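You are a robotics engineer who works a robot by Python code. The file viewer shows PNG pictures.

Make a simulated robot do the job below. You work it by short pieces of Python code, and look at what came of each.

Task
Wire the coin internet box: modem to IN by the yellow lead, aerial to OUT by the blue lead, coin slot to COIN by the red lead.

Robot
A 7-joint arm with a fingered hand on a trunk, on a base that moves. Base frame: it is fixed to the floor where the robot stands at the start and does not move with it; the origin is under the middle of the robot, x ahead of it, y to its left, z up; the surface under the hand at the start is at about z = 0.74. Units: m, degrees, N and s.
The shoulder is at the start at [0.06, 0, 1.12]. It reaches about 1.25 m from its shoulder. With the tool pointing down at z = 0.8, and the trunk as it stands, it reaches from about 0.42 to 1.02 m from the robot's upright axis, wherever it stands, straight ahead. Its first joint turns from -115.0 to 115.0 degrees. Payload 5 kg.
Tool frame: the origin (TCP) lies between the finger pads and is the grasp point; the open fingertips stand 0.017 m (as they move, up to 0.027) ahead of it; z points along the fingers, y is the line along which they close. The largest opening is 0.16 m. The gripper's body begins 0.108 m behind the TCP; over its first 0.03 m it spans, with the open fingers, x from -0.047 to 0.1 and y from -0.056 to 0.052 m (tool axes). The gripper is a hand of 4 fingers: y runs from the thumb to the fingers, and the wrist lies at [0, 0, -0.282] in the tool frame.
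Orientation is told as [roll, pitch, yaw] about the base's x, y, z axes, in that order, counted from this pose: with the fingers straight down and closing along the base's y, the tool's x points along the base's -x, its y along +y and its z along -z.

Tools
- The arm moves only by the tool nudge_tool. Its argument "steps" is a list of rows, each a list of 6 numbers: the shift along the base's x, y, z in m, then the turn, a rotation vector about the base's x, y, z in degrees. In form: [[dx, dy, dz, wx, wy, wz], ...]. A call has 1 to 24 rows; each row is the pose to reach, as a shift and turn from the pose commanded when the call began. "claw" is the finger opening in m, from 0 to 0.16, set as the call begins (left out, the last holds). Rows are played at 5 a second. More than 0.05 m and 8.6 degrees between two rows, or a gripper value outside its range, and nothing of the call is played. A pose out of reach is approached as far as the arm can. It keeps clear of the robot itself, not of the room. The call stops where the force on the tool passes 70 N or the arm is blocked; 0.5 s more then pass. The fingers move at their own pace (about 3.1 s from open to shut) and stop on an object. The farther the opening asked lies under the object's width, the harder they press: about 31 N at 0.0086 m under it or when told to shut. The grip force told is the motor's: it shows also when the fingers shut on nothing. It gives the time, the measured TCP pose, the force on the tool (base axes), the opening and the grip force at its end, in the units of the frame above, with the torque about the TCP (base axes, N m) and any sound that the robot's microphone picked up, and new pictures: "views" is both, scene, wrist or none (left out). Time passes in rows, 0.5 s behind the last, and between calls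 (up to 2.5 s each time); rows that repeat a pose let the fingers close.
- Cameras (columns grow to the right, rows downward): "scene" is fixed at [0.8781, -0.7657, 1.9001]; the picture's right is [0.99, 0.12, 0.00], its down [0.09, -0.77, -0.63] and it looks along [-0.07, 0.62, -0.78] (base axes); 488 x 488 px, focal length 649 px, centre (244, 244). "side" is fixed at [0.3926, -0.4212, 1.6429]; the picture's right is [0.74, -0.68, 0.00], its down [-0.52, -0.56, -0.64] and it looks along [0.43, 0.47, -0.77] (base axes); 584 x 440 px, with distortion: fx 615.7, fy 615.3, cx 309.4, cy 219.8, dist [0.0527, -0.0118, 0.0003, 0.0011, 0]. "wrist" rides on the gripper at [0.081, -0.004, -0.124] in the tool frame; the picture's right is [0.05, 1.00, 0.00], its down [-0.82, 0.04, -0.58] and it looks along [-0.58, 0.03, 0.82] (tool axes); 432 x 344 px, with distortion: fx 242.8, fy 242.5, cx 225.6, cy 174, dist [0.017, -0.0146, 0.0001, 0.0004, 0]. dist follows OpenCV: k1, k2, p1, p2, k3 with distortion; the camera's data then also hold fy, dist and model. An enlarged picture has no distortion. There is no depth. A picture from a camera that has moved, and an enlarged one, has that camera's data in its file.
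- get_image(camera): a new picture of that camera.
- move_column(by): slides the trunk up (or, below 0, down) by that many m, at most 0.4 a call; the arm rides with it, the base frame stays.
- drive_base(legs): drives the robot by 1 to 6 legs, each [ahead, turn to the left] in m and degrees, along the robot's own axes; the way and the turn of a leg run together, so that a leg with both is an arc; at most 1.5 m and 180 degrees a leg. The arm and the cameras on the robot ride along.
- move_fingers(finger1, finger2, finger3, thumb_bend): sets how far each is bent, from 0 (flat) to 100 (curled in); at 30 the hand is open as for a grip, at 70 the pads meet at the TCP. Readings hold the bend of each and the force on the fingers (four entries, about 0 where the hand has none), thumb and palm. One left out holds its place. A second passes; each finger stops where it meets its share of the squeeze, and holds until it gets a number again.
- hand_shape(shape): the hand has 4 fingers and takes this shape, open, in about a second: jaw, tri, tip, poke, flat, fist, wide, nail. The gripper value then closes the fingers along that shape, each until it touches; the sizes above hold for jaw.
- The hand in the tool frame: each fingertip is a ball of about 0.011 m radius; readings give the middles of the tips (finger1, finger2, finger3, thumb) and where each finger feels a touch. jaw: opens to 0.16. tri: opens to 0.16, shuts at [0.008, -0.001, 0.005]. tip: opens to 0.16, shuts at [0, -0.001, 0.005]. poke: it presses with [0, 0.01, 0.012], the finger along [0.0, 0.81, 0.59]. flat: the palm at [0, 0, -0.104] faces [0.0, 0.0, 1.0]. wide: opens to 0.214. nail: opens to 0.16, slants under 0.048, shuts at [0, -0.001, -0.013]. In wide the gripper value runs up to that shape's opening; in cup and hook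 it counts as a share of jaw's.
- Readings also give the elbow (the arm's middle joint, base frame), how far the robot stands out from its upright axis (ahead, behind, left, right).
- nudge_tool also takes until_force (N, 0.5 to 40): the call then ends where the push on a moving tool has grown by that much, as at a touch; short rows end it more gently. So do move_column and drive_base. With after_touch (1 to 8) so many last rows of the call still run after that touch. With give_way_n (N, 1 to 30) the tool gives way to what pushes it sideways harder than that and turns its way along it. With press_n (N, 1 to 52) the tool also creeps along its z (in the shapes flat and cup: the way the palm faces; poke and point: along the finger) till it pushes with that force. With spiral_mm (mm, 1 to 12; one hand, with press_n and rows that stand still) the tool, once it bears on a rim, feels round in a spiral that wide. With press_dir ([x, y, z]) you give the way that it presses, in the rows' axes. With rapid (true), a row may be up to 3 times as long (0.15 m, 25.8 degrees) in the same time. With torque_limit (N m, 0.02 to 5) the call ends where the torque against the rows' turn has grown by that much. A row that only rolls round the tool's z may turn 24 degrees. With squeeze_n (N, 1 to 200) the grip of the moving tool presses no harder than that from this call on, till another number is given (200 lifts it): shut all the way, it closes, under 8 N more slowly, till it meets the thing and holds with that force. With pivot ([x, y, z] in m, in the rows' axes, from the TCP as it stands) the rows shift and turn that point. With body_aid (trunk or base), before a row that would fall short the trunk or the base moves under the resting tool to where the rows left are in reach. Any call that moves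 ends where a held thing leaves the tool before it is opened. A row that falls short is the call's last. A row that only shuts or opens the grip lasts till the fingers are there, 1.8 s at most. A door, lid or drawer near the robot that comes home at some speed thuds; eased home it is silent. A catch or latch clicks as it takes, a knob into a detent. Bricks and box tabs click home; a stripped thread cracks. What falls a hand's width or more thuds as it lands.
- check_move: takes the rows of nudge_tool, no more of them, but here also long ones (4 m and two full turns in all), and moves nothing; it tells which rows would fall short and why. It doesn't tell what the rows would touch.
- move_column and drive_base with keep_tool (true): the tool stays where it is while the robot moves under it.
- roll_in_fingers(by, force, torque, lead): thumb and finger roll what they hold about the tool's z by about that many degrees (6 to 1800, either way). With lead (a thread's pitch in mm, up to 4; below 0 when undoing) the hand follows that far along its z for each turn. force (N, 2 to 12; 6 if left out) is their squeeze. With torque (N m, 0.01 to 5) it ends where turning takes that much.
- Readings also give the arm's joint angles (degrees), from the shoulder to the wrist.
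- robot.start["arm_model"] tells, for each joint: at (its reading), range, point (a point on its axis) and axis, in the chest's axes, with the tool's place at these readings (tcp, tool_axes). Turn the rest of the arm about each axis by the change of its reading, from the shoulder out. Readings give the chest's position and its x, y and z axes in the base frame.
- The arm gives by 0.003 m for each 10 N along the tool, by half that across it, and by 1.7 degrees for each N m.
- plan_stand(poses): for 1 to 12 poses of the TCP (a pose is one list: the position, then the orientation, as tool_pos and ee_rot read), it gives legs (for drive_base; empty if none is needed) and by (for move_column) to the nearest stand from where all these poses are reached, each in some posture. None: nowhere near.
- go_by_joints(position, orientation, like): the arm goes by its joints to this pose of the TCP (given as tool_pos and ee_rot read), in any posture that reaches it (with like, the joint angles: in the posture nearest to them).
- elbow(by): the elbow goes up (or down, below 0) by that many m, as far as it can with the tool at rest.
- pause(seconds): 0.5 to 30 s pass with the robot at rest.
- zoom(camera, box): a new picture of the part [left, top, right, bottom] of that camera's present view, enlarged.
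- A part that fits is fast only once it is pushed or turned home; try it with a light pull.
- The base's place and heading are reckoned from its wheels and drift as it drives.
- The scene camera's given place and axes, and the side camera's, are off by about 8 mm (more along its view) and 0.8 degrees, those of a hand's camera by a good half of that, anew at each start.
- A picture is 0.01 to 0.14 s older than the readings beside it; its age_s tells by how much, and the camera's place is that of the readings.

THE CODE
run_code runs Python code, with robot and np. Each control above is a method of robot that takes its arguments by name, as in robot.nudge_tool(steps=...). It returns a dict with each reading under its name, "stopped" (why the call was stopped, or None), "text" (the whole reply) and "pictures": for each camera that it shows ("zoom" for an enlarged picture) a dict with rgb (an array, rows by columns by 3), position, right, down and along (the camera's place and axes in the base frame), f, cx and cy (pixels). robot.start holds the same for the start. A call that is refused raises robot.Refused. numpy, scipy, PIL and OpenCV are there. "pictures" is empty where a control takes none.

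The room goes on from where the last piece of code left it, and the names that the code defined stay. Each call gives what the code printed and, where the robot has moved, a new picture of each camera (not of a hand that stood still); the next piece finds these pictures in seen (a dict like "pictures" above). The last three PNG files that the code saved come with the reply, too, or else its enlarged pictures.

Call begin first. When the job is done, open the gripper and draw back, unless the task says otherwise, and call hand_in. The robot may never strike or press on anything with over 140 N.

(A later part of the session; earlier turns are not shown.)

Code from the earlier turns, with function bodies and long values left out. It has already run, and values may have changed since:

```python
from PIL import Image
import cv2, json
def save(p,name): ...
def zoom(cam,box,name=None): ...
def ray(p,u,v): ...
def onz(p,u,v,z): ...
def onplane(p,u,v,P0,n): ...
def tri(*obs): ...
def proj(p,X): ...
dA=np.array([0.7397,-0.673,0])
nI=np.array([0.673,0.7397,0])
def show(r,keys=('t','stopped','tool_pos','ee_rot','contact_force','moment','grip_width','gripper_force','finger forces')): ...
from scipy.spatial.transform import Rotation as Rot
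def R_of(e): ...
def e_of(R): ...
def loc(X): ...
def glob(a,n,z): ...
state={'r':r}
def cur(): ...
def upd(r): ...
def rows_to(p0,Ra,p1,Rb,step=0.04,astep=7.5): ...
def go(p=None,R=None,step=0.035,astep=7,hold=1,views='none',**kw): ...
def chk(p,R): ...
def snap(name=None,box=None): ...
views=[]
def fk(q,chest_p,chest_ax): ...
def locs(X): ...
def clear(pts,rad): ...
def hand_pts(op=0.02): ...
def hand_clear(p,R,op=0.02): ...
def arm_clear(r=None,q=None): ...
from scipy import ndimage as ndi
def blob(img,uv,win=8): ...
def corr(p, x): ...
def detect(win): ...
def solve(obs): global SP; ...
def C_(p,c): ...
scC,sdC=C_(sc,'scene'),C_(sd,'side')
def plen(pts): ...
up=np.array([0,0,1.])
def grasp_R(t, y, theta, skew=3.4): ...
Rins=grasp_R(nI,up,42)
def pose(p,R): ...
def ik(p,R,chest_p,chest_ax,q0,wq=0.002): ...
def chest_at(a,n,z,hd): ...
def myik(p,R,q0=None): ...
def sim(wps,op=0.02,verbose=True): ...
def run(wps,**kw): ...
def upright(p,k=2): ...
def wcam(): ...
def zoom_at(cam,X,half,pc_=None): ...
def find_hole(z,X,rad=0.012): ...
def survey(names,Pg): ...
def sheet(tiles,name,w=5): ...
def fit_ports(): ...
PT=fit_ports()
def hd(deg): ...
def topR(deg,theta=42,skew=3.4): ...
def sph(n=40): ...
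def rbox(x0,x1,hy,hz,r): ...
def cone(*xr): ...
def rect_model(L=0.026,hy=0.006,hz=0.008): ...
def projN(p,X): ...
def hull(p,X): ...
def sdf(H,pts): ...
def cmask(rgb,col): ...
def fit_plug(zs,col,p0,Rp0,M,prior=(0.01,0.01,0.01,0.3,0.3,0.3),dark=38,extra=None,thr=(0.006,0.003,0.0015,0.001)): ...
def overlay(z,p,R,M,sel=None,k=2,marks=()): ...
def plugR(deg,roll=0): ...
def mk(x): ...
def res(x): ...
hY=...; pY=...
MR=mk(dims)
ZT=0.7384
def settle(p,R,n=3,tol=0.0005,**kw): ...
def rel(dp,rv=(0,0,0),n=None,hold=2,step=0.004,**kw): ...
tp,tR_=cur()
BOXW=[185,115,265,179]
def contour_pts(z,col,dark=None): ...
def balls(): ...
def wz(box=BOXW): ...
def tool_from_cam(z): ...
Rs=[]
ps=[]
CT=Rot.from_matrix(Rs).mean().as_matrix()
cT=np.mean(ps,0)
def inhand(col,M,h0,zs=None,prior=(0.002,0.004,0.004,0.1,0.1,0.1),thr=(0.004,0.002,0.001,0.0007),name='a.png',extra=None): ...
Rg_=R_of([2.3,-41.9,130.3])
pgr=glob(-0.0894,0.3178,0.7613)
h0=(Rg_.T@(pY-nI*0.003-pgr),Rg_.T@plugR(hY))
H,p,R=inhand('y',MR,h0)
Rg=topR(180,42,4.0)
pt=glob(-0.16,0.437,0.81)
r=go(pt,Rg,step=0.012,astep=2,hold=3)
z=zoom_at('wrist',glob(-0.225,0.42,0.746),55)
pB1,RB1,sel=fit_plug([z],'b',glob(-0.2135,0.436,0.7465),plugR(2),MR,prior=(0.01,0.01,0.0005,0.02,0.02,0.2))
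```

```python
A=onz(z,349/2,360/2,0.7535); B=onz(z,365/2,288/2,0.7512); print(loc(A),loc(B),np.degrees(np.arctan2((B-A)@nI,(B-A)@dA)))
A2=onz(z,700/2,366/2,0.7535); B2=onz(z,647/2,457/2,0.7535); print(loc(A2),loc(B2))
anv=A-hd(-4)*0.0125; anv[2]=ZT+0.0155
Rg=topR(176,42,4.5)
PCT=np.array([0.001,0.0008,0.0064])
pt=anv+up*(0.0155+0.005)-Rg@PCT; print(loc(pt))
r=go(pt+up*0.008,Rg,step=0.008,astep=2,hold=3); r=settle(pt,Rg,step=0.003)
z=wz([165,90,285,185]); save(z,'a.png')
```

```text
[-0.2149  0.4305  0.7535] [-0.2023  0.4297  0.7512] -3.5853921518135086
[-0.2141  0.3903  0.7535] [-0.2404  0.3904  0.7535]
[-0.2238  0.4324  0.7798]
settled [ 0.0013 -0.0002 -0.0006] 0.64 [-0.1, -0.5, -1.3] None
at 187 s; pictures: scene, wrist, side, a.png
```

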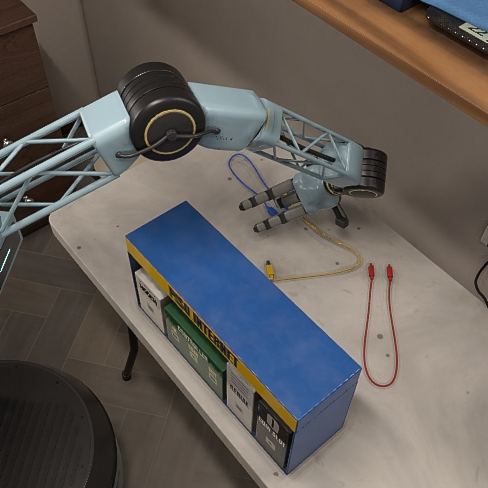

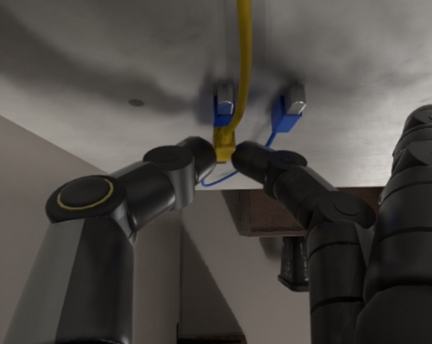

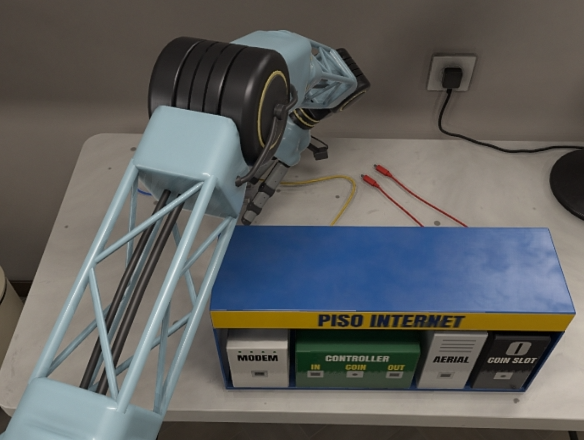

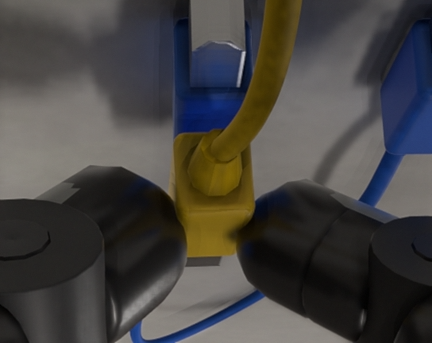

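```python
r=rel(-up*0.007,step=0.0006,until_force=2.0); z0=r['tool_pos'][2]
ims=[np.asarray(wz([165,90,285,185])['rgb'])]
r=rel([0,0,0],n=1,hold=4,claw=0.0,squeeze_n=2); print(r['shape'],r['bend'],r.get('touch'))
ims.append(np.asarray(wz([165,90,285,185])['rgb']))
sheet(ims,'a.png',2)
```

```text
rel -> [-0.2228  0.4312  0.7758] F(a,n,z) [ 0.55 -0.45  1.3 ] M [0.01, 0.0, -0.03] w 0.113 5.3 ff [0.0, 5.4, 0.1, 0.1, 5.2, 0.1] stopped in row 9: the force on the tool changed by as much as was asked; the commanded pose now lies on the row's line, as far along as the tool got 
rel -> [-0.2227  0.4312  0.7759] F(a,n,z) [0.24 0.15 1.56] M [-0.02, 0.0, 0.01] w 0.0087 2.6 ff [0.1, 2.5, 0.0, 0.0, 2.3, 0.1] None 
tip [6.0, 67.0, 9.0, 68.0] [None, [0.0015, 0.0074, 0.007], None, [0.0008, -0.0057, 0.006]]
at 191 s; pictures: scene, wrist, side, a.png
```

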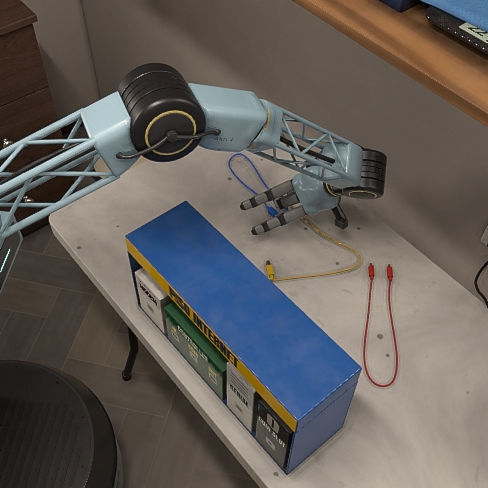

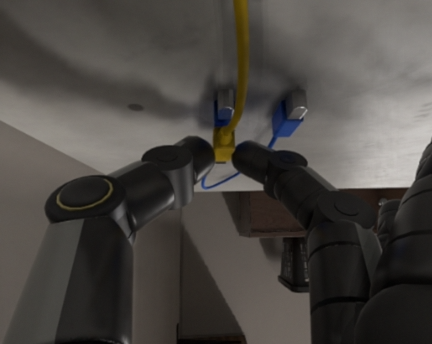

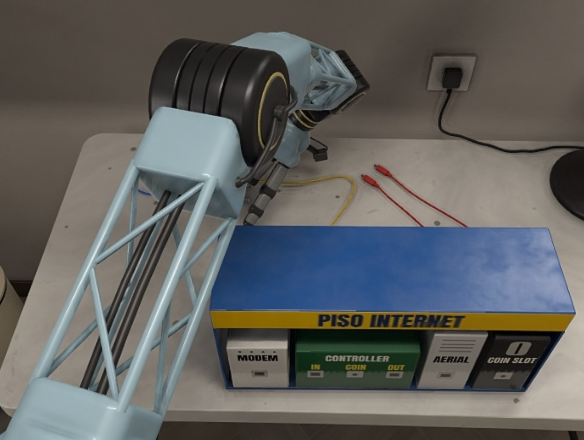

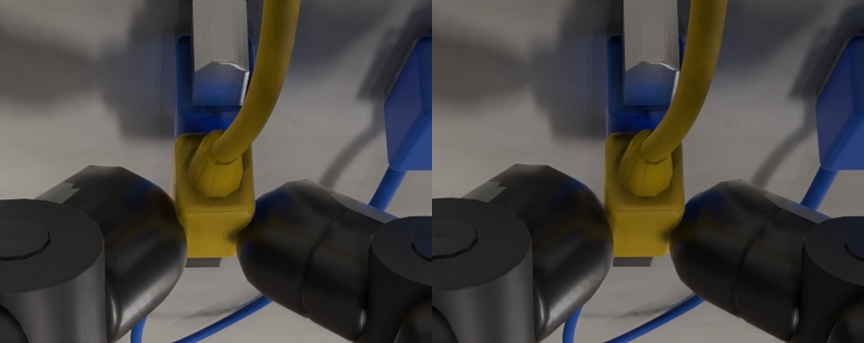

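```python
r=rel(-up*0.0035,step=0.0005,until_force=8.0); print(r.get('touch'),r['fingertips'])
ims.append(np.asarray(wz([165,90,285,185])['rgb']))
sheet(ims[1:],'a.png',2)
```

```text
rel -> [-0.2241  0.4312  0.7721] F(a,n,z) [0.12 0.37 0.67] M [0.0, -0.02, 0.02] w 0.0083 1.6 ff [0.0, 1.4, 0.1, 0.1, 1.4, 0.0] None 
[None, [0.001, 0.0072, 0.0059], None, [-0.0001, -0.0057, 0.0049]] [[0.0298, 0.1181, -0.0092], [0.0008, 0.0152, 0.0064], [-0.0306, 0.117, -0.0082], [0.0002, -0.016, 0.004]]
at 193 s; pictures: scene, wrist, side, a.png
```

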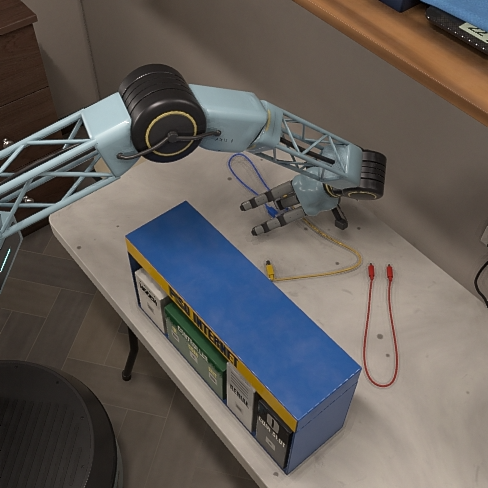

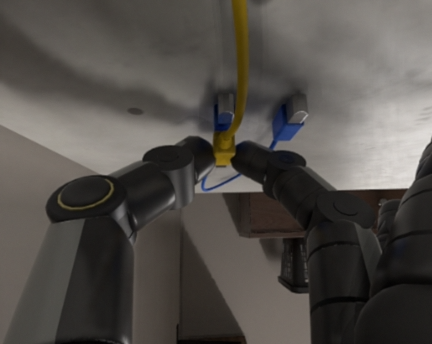

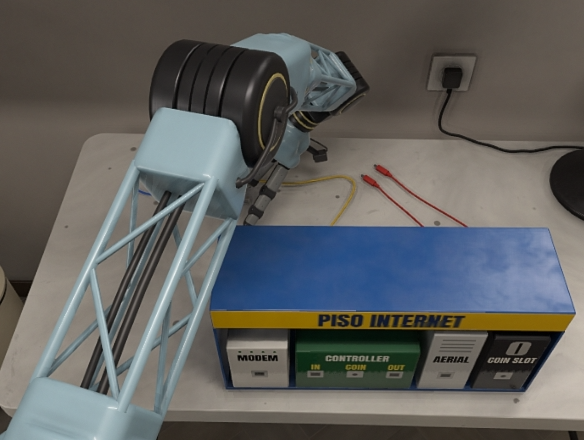

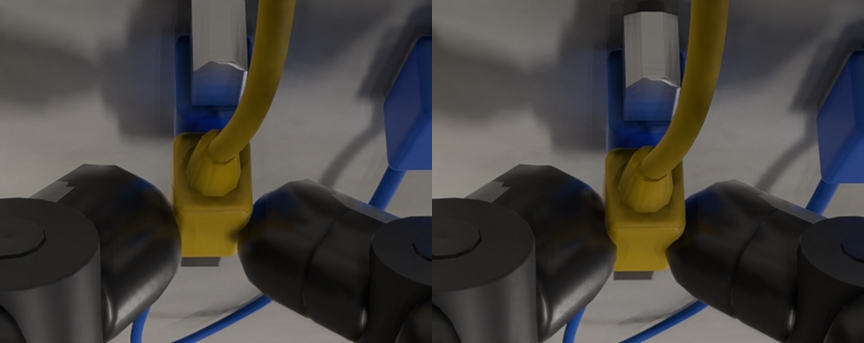

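```python
r=rel(-up*0.0045+dA*0.002,step=0.0005,until_force=8.0); print(r.get('touch'),r['fingertips'])
H1,p,R=inhand('y',MR,(H[0]+H[1]@np.array([0,0,0.007]),H[1]),name='a.png')
```

```text
rel -> [-0.222   0.4313  0.7683] F(a,n,z) [0.23 0.21 0.44] M [0.02, -0.01, 0.0] w 0.0084 1.7 ff [0.0, 0.8, 0.0, 0.1, 0.8, 0.1] None 
[None, [-0.0005, 0.0069, 0.0054], None, [-0.0002, -0.0054, 0.0037]] [[0.0298, 0.1181, -0.0092], [-0.0003, 0.0143, 0.0064], [-0.0301, 0.1146, -0.0069], [-0.0001, -0.0151, 0.0039]]
pts [67] rms mm [0.13]
pinch in plug frame mm [-15.9  -0.9  -0.9] theta 42.5 axis.y -3.8 face normal(y) [-0.066  0.996  0.059]
at 196 s; pictures: scene, wrist, side, a.png
```

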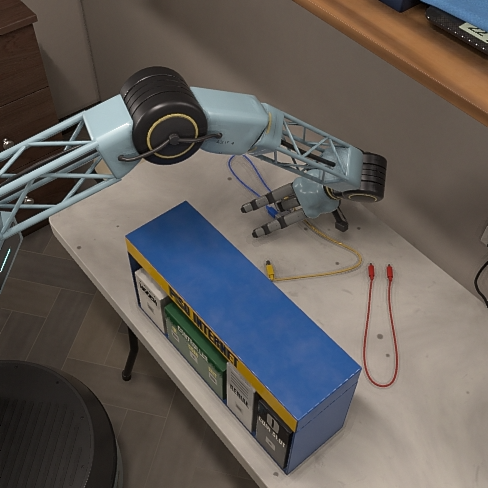

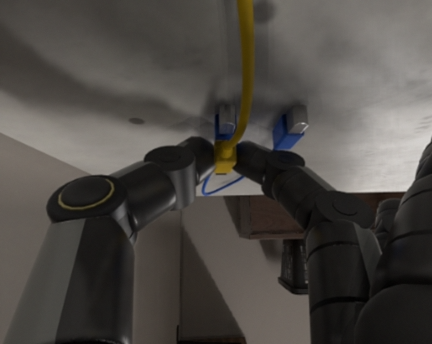

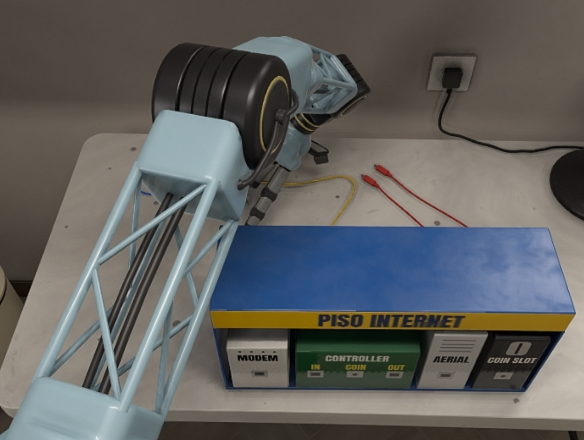

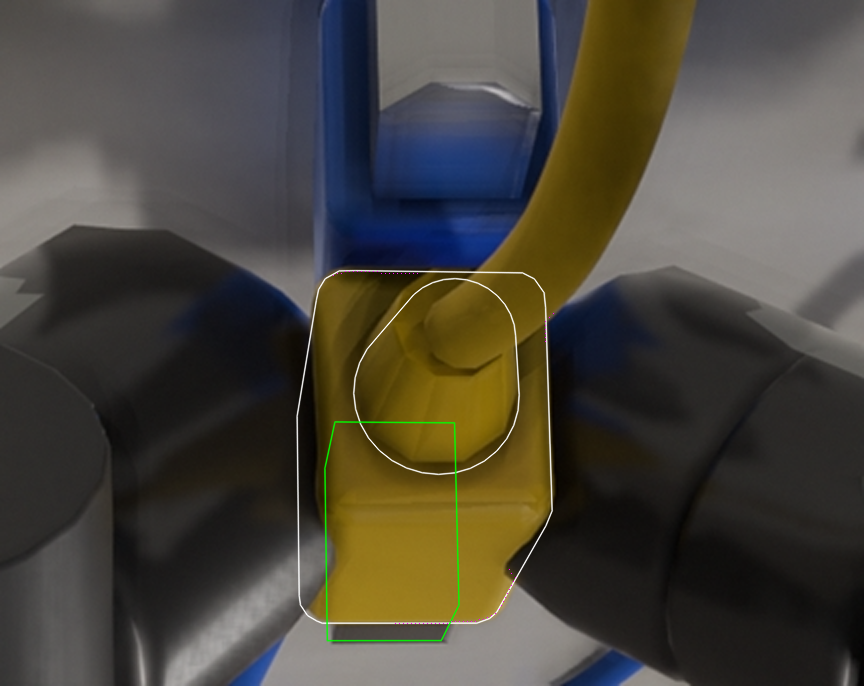

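```python
r=rel(up*0.0005,n=1,hold=6,claw=0.0,squeeze_n=20); print(r['bend'],r.get('touch'),r['fingertips'])
r=rel(up*0.03,step=0.004); print(r['bend'],r.get('touch'),r['fingertips'])
H1,p,R=inhand('y',MR,H1,name='a.png')
```

```text
rel -> [-0.2227  0.4323  0.7685] F(a,n,z) [0.16 0.14 0.06] M [-0.02, 0.0, 0.0] w 0.0057 9.2 ff [0.0, 7.0, 0.1, 0.0, 7.0, 0.0] None 
[23.0, 69.0, 27.0, 69.0] [None, [-0.0007, 0.0078, 0.0048], None, [0.0004, -0.0051, 0.0039]] [[0.03, 0.0995, 0.0033], [0.0002, 0.0126, 0.0053], [-0.0297, 0.0948, 0.0046], [-0.0008, -0.0125, 0.0028]]
rel -> [-0.2208  0.4309  0.7988] F(a,n,z) [0.05 0.24 0.03] M [0.0, -0.01, -0.01] w 0.0057 8.6 ff [0.0, 6.9, 0.1, 0.1, 7.1, 0.1] None 
[25.0, 69.0, 27.0, 69.0] [None, [-0.0012, 0.0078, 0.005], None, [0.0003, -0.0052, 0.0045]] [[0.03, 0.0962, 0.0043], [0.0002, 0.0126, 0.0053], [-0.0305, 0.0939, 0.0048], [-0.0008, -0.0125, 0.0028]]
pts [66] rms mm [0.34]
pinch in plug frame mm [-0.1 -1.3 -4.1] theta 48.0 axis.y -3.2 face normal(y) [-0.056  0.991  0.121]
at 200 s; pictures: scene, wrist, side, a.png
```

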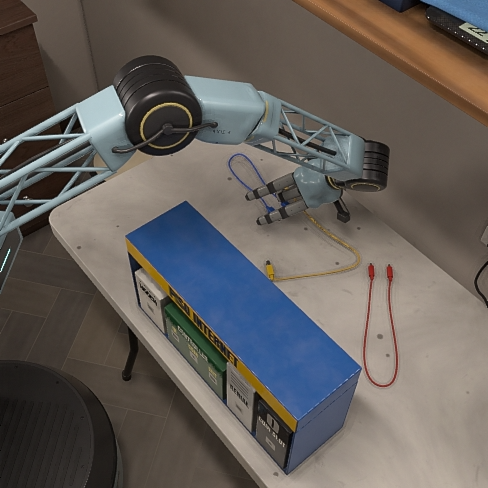

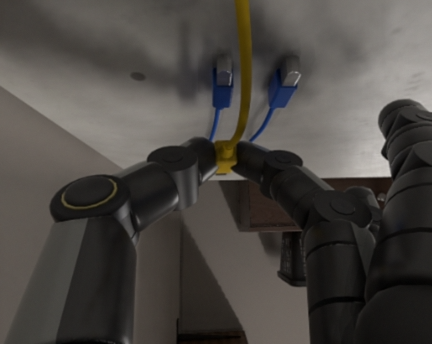

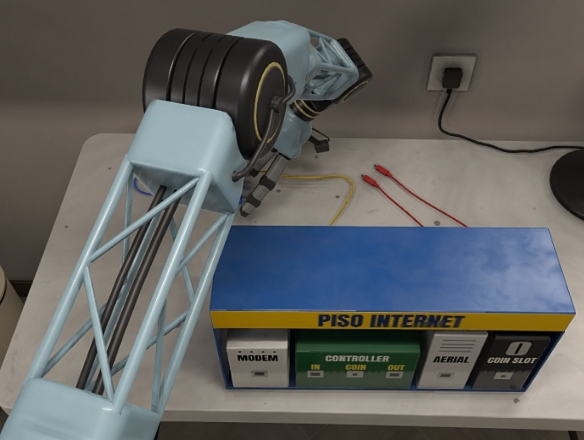

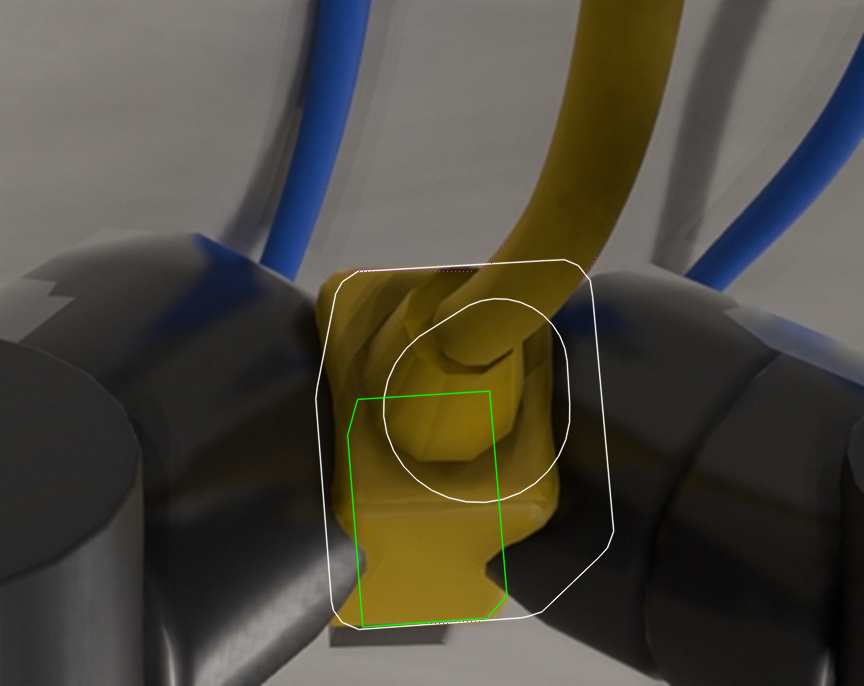

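```python
for i in range(3): r=upd(robot.move_fingers(finger1=0,finger3=0))
print(r['bend'],r['finger forces'],r['gripper_force'])
wps=[(glob(-0.25,0.38,0.92),topR(176)),(glob(-0.32,0.25,1.02),topR(176)),(glob(-0.32,0.08,1.08),topR(170)),(glob(-0.30,0.05,1.26),topR(165,55)),(glob(-0.28,-0.10,1.26),topR(160,55))]
sim(wps)
```

```text
[1.0, 69.0, 0.0, 69.0] [0.1, 6.9, 0.0, 0.0, 7.0, 0.0] 6.8
to [-0.25  0.38  0.92] err 0.0 hand table 0.076 arm shelf 0.06 qmin [ -30.   49.   -5.   67. -136.  -77.  -38.] qmax [ -29.   60.   -5.   78. -136.  -77.  -37.]
to [-0.32  0.25  1.02] err 0.0 hand box 0.043 arm shelf 0.045 qmin [ -33.   28.   -5.   84. -136.  -75.  -39.] qmax [ -31.   45.   -5.  102. -136.  -73.  -38.]
to [-0.32  0.08  1.08] err 0.0 hand shelf 0.077 arm shelf 0.057 qmin [ -32.    7.   -5.  107. -137.  -72.  -39.] qmax [ -27.   24.   -5.  125. -136.  -71.  -39.]
to [-0.3   0.05  1.26] err 0.0 hand box 0.153 arm shelf 0.147 qmin [ -25.   -3.   -5.  118. -137.  -93.  -37.] qmax [ -18.    4.   -5.  124. -131.  -76.  -31.]
to [-0.28 -0.1   1.26] err 0.0 hand shelf 0.207 arm shelf 0.231 qmin [ -14.  -17.   -5.  122. -138. -101.  -37.] qmax [  -0.   -7.   -5.  130. -132.  -94.  -32.]
at 202 s; pictures: scene, wrist, side
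```

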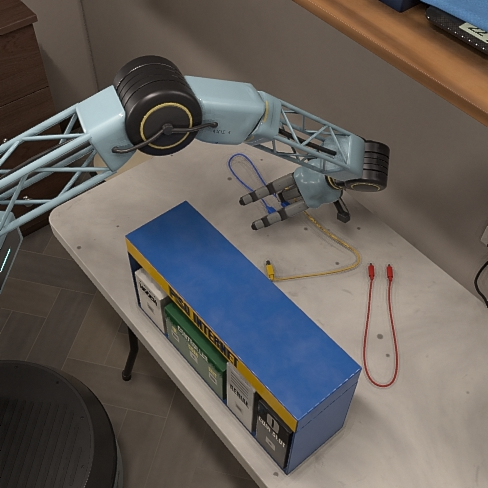

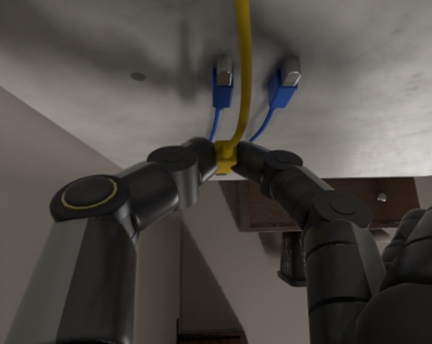

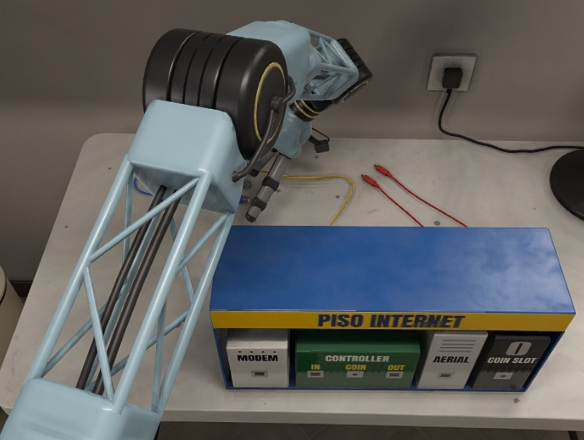

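```python
wps=[(glob(-0.25,0.36,0.90),topR(176)),(glob(-0.46,0.26,0.99),topR(176)),(glob(-0.46,0.12,1.14),topR(172,50))]
sim(wps)
r=run(wps,step=0.015,astep=3); print(r['finger forces'],r['bend'])
```

```text
to [-0.25  0.36  0.9 ] err 0.0 hand table 0.071 arm shelf 0.073 qmin [ -30.   48.   -5.   69. -136.  -76.  -40.] qmax [ -29.   60.   -5.   82. -136.  -74.  -38.]
to [-0.46  0.26  0.99] err 0.0 hand box 0.069 arm shelf 0.057 qmin [ -45.   29.   -5.   87. -135.  -72.  -40.] qmax [ -32.   45.   -5.  106. -129.  -63.  -34.]
to [-0.46  0.12  1.14] err 0.0 hand shelf 0.074 arm shelf 0.06 qmin [ -45.    5.   -5.  109. -128.  -71.  -34.] qmax [ -41.   25.   -5.  122. -126.  -64.  -31.]
at [-0.251  0.361  0.898] err 0.0021 0.4 [-30.1, 48.4, -5.2, 82.2, -135.4, -74.6, -40.4] shelf 0.072 [-0.9, -1.0, 0.1]
at [-0.46   0.257  0.991] err 0.003 0.2 [-30.5, 29.0, 14.2, 106.4, -136.8, -57.6, -28.4] shelf 0.059 [0.1, 0.5, 0.9]
at [-0.459  0.121  1.14 ] err 0.0011 0.1 [-23.1, 5.6, 14.5, 122.0, -127.2, -69.8, -29.6] shelf 0.093 [0.5, 0.2, -0.2]
[0.1, 7.1, 0.1, 0.1, 7.2, 0.1] [1.0, 69.0, 0.0, 69.0]
at 212 s; pictures: scene, wrist, side
```

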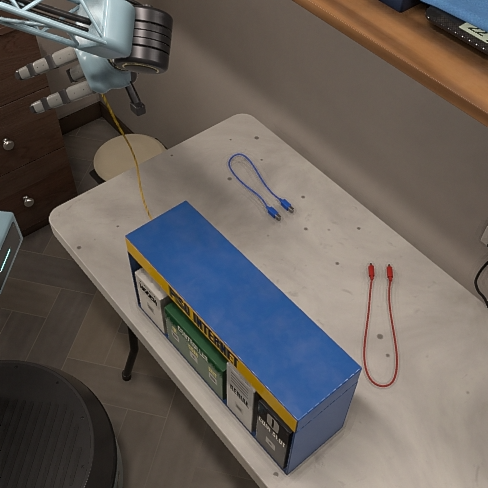

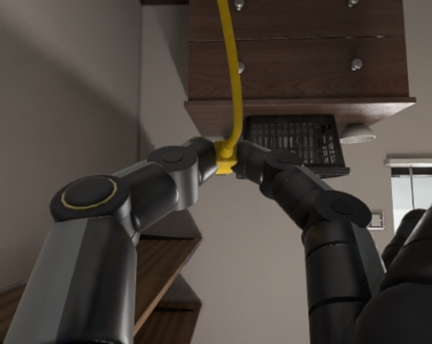

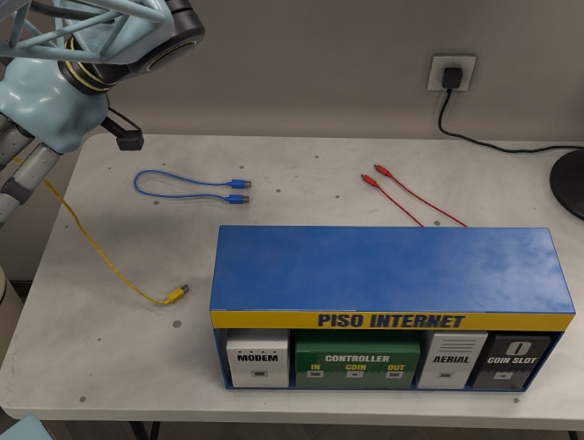

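```python
wps=[(glob(-0.37,0.10,1.18),topR(172,50)),(glob(-0.36,0.08,1.25),topR(172,52))]
sim(wps)
r=run(wps,step=0.008,astep=3); print(r['finger forces'],r['bend'])
upd(robot.pause(seconds=2))
wps=[(glob(-0.33,-0.08,1.25),topR(165,52)),(glob(-0.2,-0.10,1.15),topR(150,45)),(glob(-0.14,-0.10,0.98),grasp_R(hd(120),np.cross(up,hd(120))+up,42)),(glob(-0.155,-0.09,0.81),Rins)]
sim(wps)
```

```text
to [-0.37  0.1   1.18] err 0.0 hand shelf 0.112 arm shelf 0.097 qmin [ -19.    4.   14.  119. -133.  -81.  -32.] qmax [ -12.    5.   14.  121. -129.  -73.  -30.]
to [-0.36  0.08  1.25] err 0.0 hand shelf 0.125 arm shelf 0.119 qmin [ -10.   -1.   14.  115. -132.  -90.  -30.] qmax [  -8.    1.   14.  117. -132.  -85.  -28.]
at [-0.371  0.101  1.181] err 0.0014 0.1 [-17.0, 3.5, 9.4, 118.6, -132.4, -80.8, -31.6] shelf 0.108 [0.0, -0.2, 0.4]
at [-0.359  0.08   1.25 ] err 0.0014 0.2 [-15.2, -0.8, 7.9, 115.3, -131.7, -89.5, -28.4] shelf 0.129 [1.0, -0.9, 0.5]
[0.1, 7.3, 0.0, 0.0, 7.3, 0.0] [1.0, 69.0, 0.0, 69.0]
to [-0.33 -0.08  1.25] err 0.05 hand shelf 0.163 arm shelf 0.166 qmin [ -12.  -18.    1.  119. -136.  -97.  -34.] qmax [  -1.   -4.    8.  131. -132.  -91.  -30.]
to [-0.2  -0.1   1.15] err 0.0 hand box 0.178 arm shelf 0.33 qmin [  -1.  -17.    1.  132. -144.  -96.  -43.] qmax [  13.  -10.    1.  135. -138.  -86.  -36.]
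to [-0.14 -0.1   0.98] err 0.0 hand box 0.074 arm box 0.167 qmin [  14.   -5.    1.  134. -144.  -85.  -39.] qmax [  20.   22.    1.  136. -142.  -79.  -16.]
to [-0.155 -0.09   0.81 ] err 0.0 hand table 0.057 arm box 0.149 qmin [  22.   29.    1.  131. -139.  -84.  -16.] qmax [  31.   65.    1.  134. -125.  -80.  -12.]
at 221 s; pictures: scene, wrist, side
```

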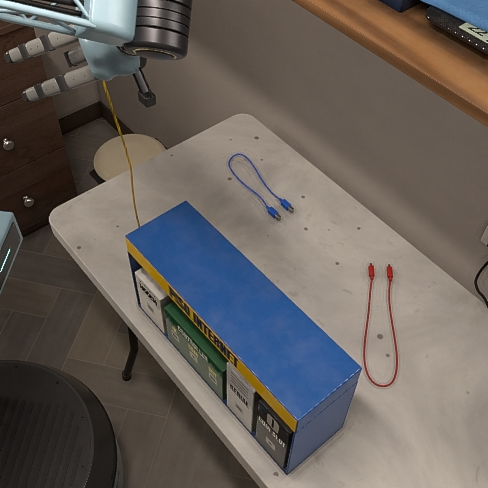

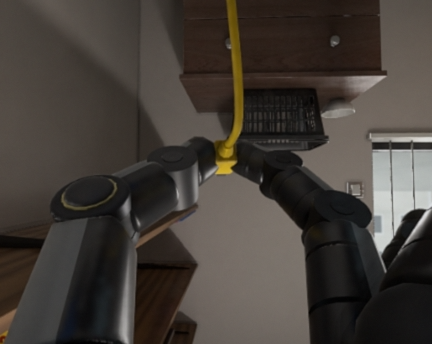

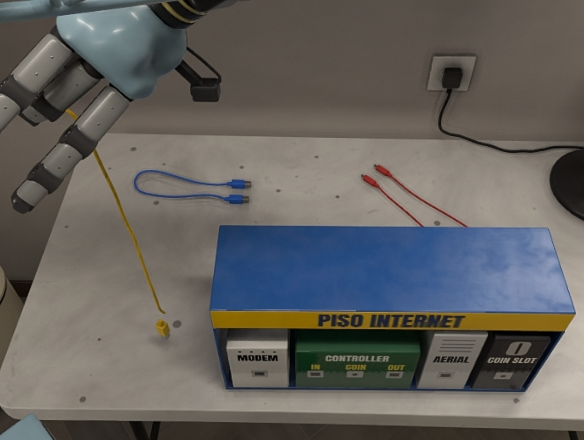

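```python
z1=zoom('side',[125,290,205,350]); upd(robot.pause(seconds=0.7)); z2=zoom('side',[125,290,205,350])
sheet([np.asarray(z1['rgb']),np.asarray(z2['rgb'])],'a.png',2)
```

```text
at 224 s; pictures: scene, wrist, side, a.png
```

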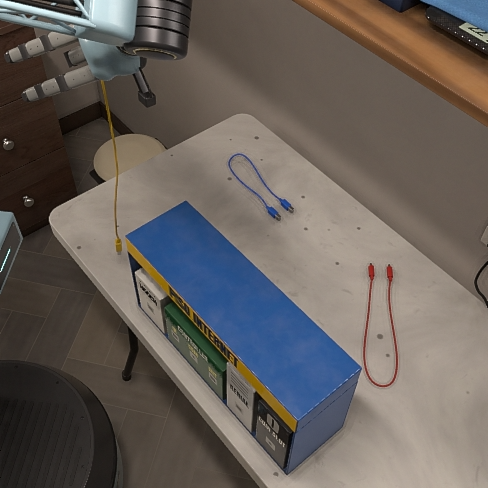

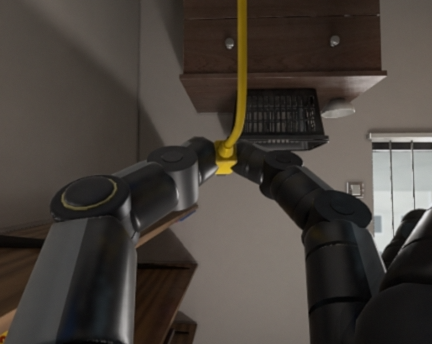

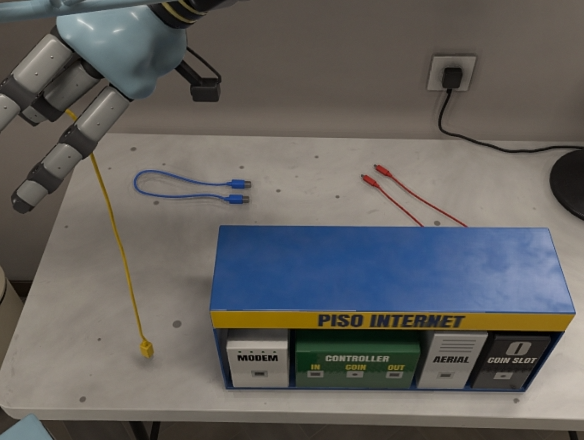

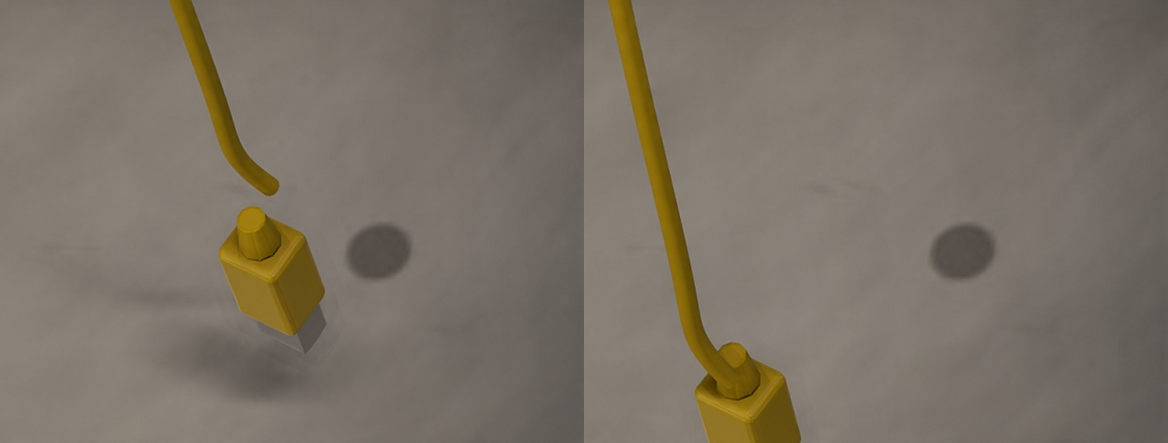

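```python
def ypos(cam='side',col='y',box=(110,290,215,400)):
    p=robot.get_image(camera=cam)['pictures'][cam]; m=cmask(p['rgb'],col); mm=np.zeros_like(m); mm[box[1]:box[3],box[0]:box[2]]=m[box[1]:box[3],box[0]:box[2]]
    mm=ndi.binary_opening(mm,np.ones((6,6))); return np.round(ndi.center_of_mass(mm)[::-1],1)
for w in (0.5,0.5,0.5,8,0.5,0.5,0.5,8,0.5,0.5,0.5):
    r=upd(robot.pause(seconds=w)); print(r['t'],ypos())
save(zoom('side',[115,300,195,370]),'a.png')
```

```text
227.3 [164.1 317.5]
228.1 [149. 344.]
228.8 [162.6 317.5]
236.9 [156.5 330.7]
237.4 [156.8 330.8]
237.9 [156.5 330.7]
238.5 [156.5 330.7]
246.5 [156.5 330.7]
247.0 [156.5 330.7]
247.5 [156.5 330.7]
248.0 [156.5 330.7]
at 248 s; pictures: scene, wrist, side, a.png
```

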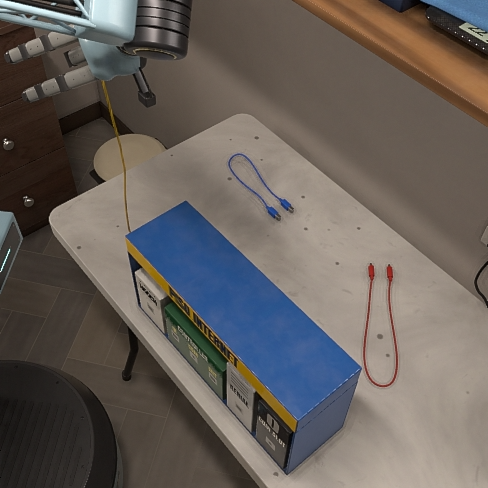

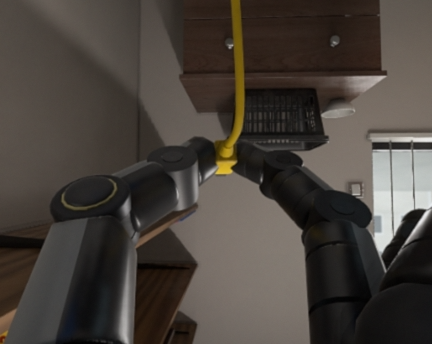

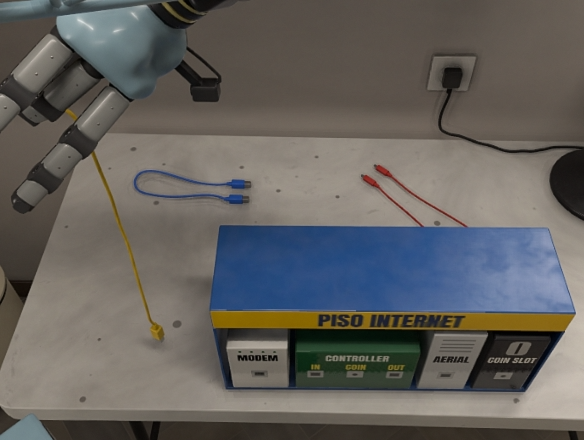

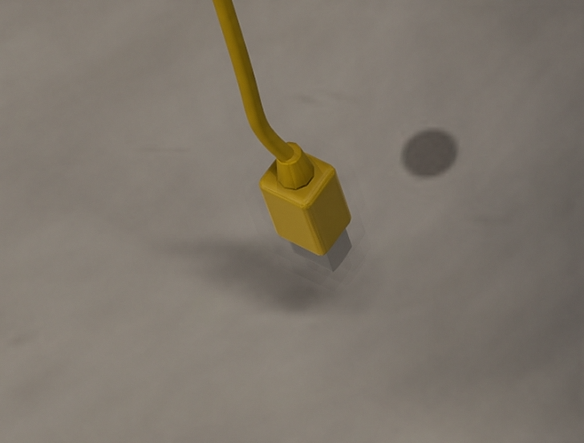

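```python
wps=[(glob(-0.34,-0.05,1.25),topR(168,50)),(glob(-0.24,-0.10,1.20),topR(155,45)),(glob(-0.15,-0.10,0.99),grasp_R(hd(120),np.cross(up,hd(120))+up,42)),(glob(-0.155,-0.09,0.81),Rins)]
r=run(wps,step=0.012,astep=2.5); print(r['finger forces'],r['bend'])
upd(robot.pause(seconds=5))
z=wz(); save(z,'a.png')
```

```text
at [-0.346 -0.026  1.249] err 0.0242 0.4 [-11.2, -13.2, 3.2, 125.9, -135.3, -93.0, -30.6] shelf 0.249 [0.6, 0.1, -0.6]
at [-0.326 -0.041  1.242] err 0.1128 11.8 [-26.1, -14.4, -12.3, 127.3, -138.7, -89.9, -28.6] shelf 0.269 [0.5, 0.5, -0.4]
at [-0.151 -0.102  0.99 ] err 0.0018 0.3 [-7.5, 23.4, -30.1, 134.9, -137.0, -87.1, -24.2] box 0.174 [-0.7, -0.7, 0.1]
at [-0.155 -0.088  0.811] err 0.0024 0.2 [12.1, 67.1, -16.3, 130.4, -117.9, -99.8, -21.5] box 0.141 [-0.8, 0.2, -0.3]
[0.0, 8.4, 0.0, 0.0, 8.7, 0.0] [1.0, 69.0, 0.0, 69.0]
at 269 s; pictures: scene, wrist, side, a.png
```

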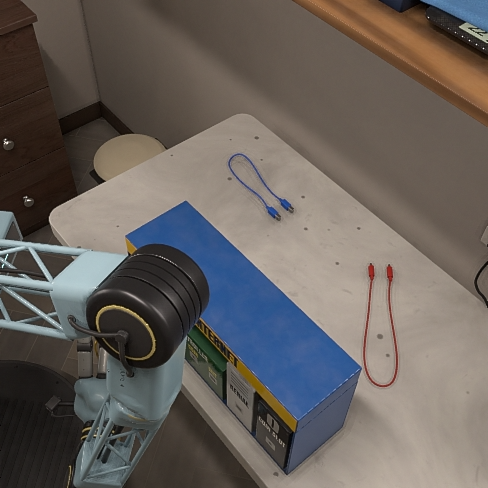

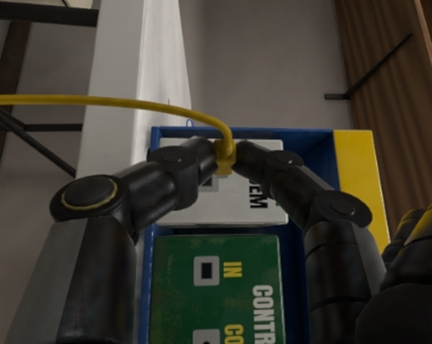

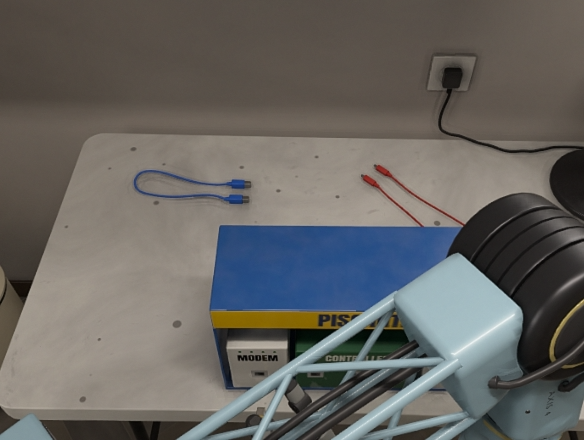

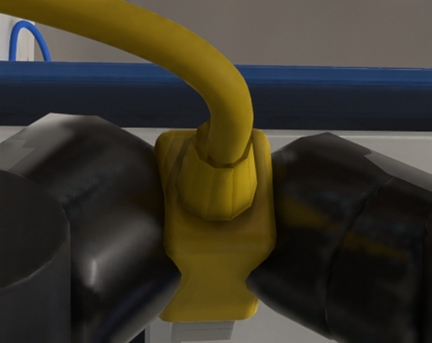

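```python
def run(wps,**kw):
    for p,R in wps:
        r=go(p,R,**kw)
        c=arm_clear(); k=min(c,key=c.get); e=np.linalg.norm(np.array(r['tool_pos'])-p)
        print('at',np.round(loc(r['tool_pos']),3),'err',np.round(e,4),round(Rot.from_matrix(R_of(r['ee_rot'])@R.T).magnitude()*57.3,1),r['joint angles'],k,c[k],r['contact_force'],r['finger forces'][1])
        if r['stopped'] or e>0.012: print('BREAK',r['text'][-300:]); break
    return r
def ik3(p,R,j3,q0=None,dz=0):
    r=state['r']; q0=np.array(r['joint angles'] if q0 is None else q0,float); q0[2]=j3
    return ik(np.array(p),R,np.array(r['chest position'])+up*dz,r['chest axes'],q0,wq=np.array([0,0,0.05,0,0.0001,0,0.0001]))
def vis(q,X,cam,dz=0):
    r=state['r']; pts,_,_=fk(q,np.array(r['chest position'])+up*dz,r['chest axes']); o=cam['position']; d=(X-o)/np.linalg.norm(X-o)
    P=np.array([pts[1]*(1-s)+pts[3]*s for s in np.linspace(0,1,20)]+[pts[3]*(1-s)+pts[5]*s for s in np.linspace(0,1,20)])-o
    return np.linalg.norm(P-np.outer(P@d,d),axis=1).min(),pts
for dz in (0,-0.15):
  for j3 in (-16,0,15,30,45):
    q,e=ik3(PT['modem']-nI*0.025,Rins,j3,dz=dz); v,pts=vis(q,PT['modem']-nI*0.01,sdC,dz); print(dz,j3,np.round(q),round(e,2),'side',round(v,3),'scene',round(vis(q,PT['modem']-nI*0.01,scC,dz)[0],3),np.round(loc(pts[3]),2))
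```

```text
0 -16 [   4.   68.  -16.  128. -110. -103.  -19.] 0.0 side 0.033 scene 0.015 [ 0.05 -0.08  1.22]
0 0 [  21.   66.   -0.  128. -116.  -87.  -12.] 0.0 side 0.095 scene 0.05 [ 0.11 -0.19  1.24]
0 15 [  37.   68.   15.  128. -124.  -73.   -4.] 0.0 side 0.155 scene 0.167 [ 0.15 -0.31  1.23]
0 30 [  54.   74.   30.  128. -136.  -60.    8.] 0.0 side 0.215 scene 0.257 [ 0.16 -0.44  1.18]
0 45 [  71.   87.   45.  128. -159.  -48.   31.] 0.0 side 0.264 scene 0.257 [ 0.13 -0.57  1.07]
-0.15 -16 [   6.   47.  -16.  138. -113. -103.   -8.] 0.0 side 0.049 scene 0.058 [-0.01 -0.14  1.24]
-0.15 0 [  21.   45.   -0.  138. -116.  -92.   -3.] 0.0 side 0.103 scene 0.105 [ 0.03 -0.23  1.25]
-0.15 15 [  36.   46.   15.  138. -120.  -82.    2.] 0.0 side 0.158 scene 0.167 [ 0.06 -0.31  1.24]
-0.15 30 [  50.   51.   30.  138. -125.  -72.    9.] 0.0 side 0.22 scene 0.235 [ 0.09 -0.39  1.21]
-0.15 45 [  64.   60.   45.  138. -133.  -60.   20.] 0.0 side 0.28 scene 0.257 [ 0.1  -0.5   1.15]
at 269 s; pictures: none, as the robot has not moved
```

```python
def swivel(j3):
    p,R=cur(); q,e=ik3(p,R,j3)
    r=upd(robot.go_by_joints(position=[float(x) for x in p],orientation=[float(x) for x in e_of(R)],like=[float(x) for x in q])); print(r['stopped'],r['joint angles'],loc(r['tool_pos']),r['finger forces']); return r
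r=go(glob(-0.155,-0.12,0.82),Rins,step=0.008)
for j in (-4,8,20): r=swivel(j)
r=go(glob(-0.160,-0.06,0.803),Rins,step=0.008,hold=3); print(r['joint angles'],r['bend'])
upd(robot.pause(seconds=4))
tp,tR=cur()
zs_=zoom_at('side',tp+nI*0.025,40); zc_=zoom_at('scene',tp+nI*0.025,35); z=wz()
save(zs_,'a.png'); save(zc_,'b.png'); Image.fromarray(cv2.resize(np.asarray(z['rgb']),None,fx=2,fy=2,interpolation=cv2.INTER_CUBIC)).save('c.png')
```

```text
None [30.1, 64.0, -3.9, 132.0, -126.9, -86.6, -14.8] [-0.1573 -0.1193  0.8169] [0.0, 8.4, 0.0, 0.0, 8.7, 0.1]
Traceback (most recent call last):
  File "code53", line 6, in <module>
    for j in (-4,8,20): r=swivel(j)
                          ~~~~~~^^^
  File "code53", line 4, in swivel
    r=upd(robot.go_by_joints(position=[float(x) for x in p],orientation=[float(x) for x in e_of(R)],like=[float(x) for x in q])); print(r['stopped'],r['joint angles'],loc(r['tool_pos']),r['finger forces']); return r
          ~~~~~~~~~~~~~~~~~~^^^^^^^^^^^^^^^^^^^^^^^^^^^^^^^^^^^^^^^^^^^^^^^^^^^^^^^^^^^^^^^^^^^^^^^^^^^^^^^^^^^^^^^^^^^^^^^^^^^
Refused: it found no way there; nothing moved
at 274 s; pictures: scene, wrist, side
```

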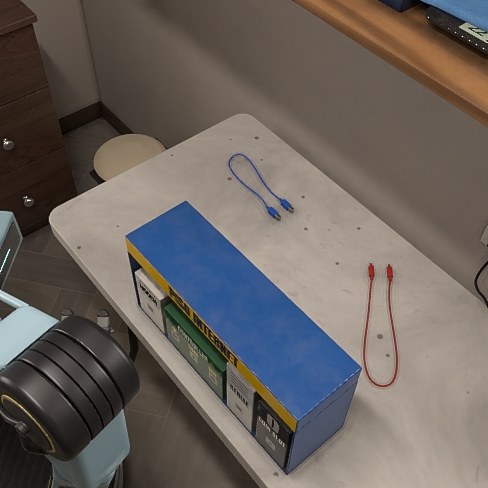

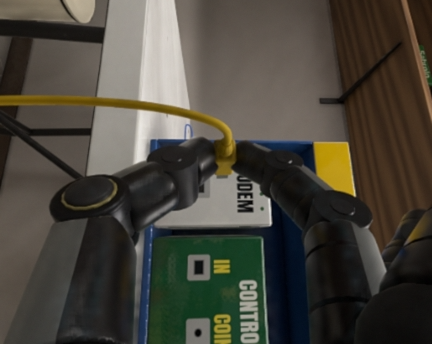

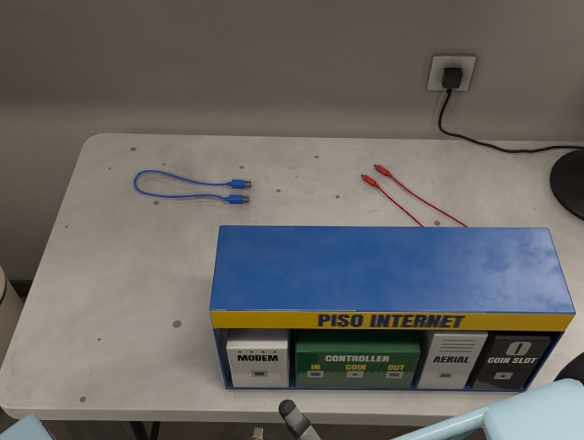

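```python
r=go(glob(-0.160,-0.07,0.803),Rins,step=0.008,hold=3); print(r['joint angles'],r['bend'])
for j in (8,16):
    try: r=swivel(j)
    except robot.Refused as ex: print(j,ex); break
r=go(glob(-0.160,-0.05,0.802),Rins,step=0.006,hold=3); print(r['joint angles'],r['bend'])
upd(robot.pause(seconds=4))
tp,tR=cur()
zs_=zoom_at('side',tp+nI*0.025,40); zc_=zoom_at('scene',tp+nI*0.025,35); z=wz()
save(zs_,'a.png'); save(zc_,'b.png'); Image.fromarray(cv2.resize(np.asarray(z['rgb']),None,fx=2,fy=2,interpolation=cv2.INTER_CUBIC)).save('c.png')
```

```text
[26.9, 65.4, -0.2, 129.9, -121.4, -85.4, -13.0] [1.0, 69.0, 0.0, 69.0]
8 it found no way there; nothing moved
[25.7, 65.7, 1.4, 129.3, -119.0, -84.9, -12.4] [1.0, 69.0, 0.0, 69.0]
at 282 s; pictures: scene, wrist, side, a.png, b.png, c.png
```

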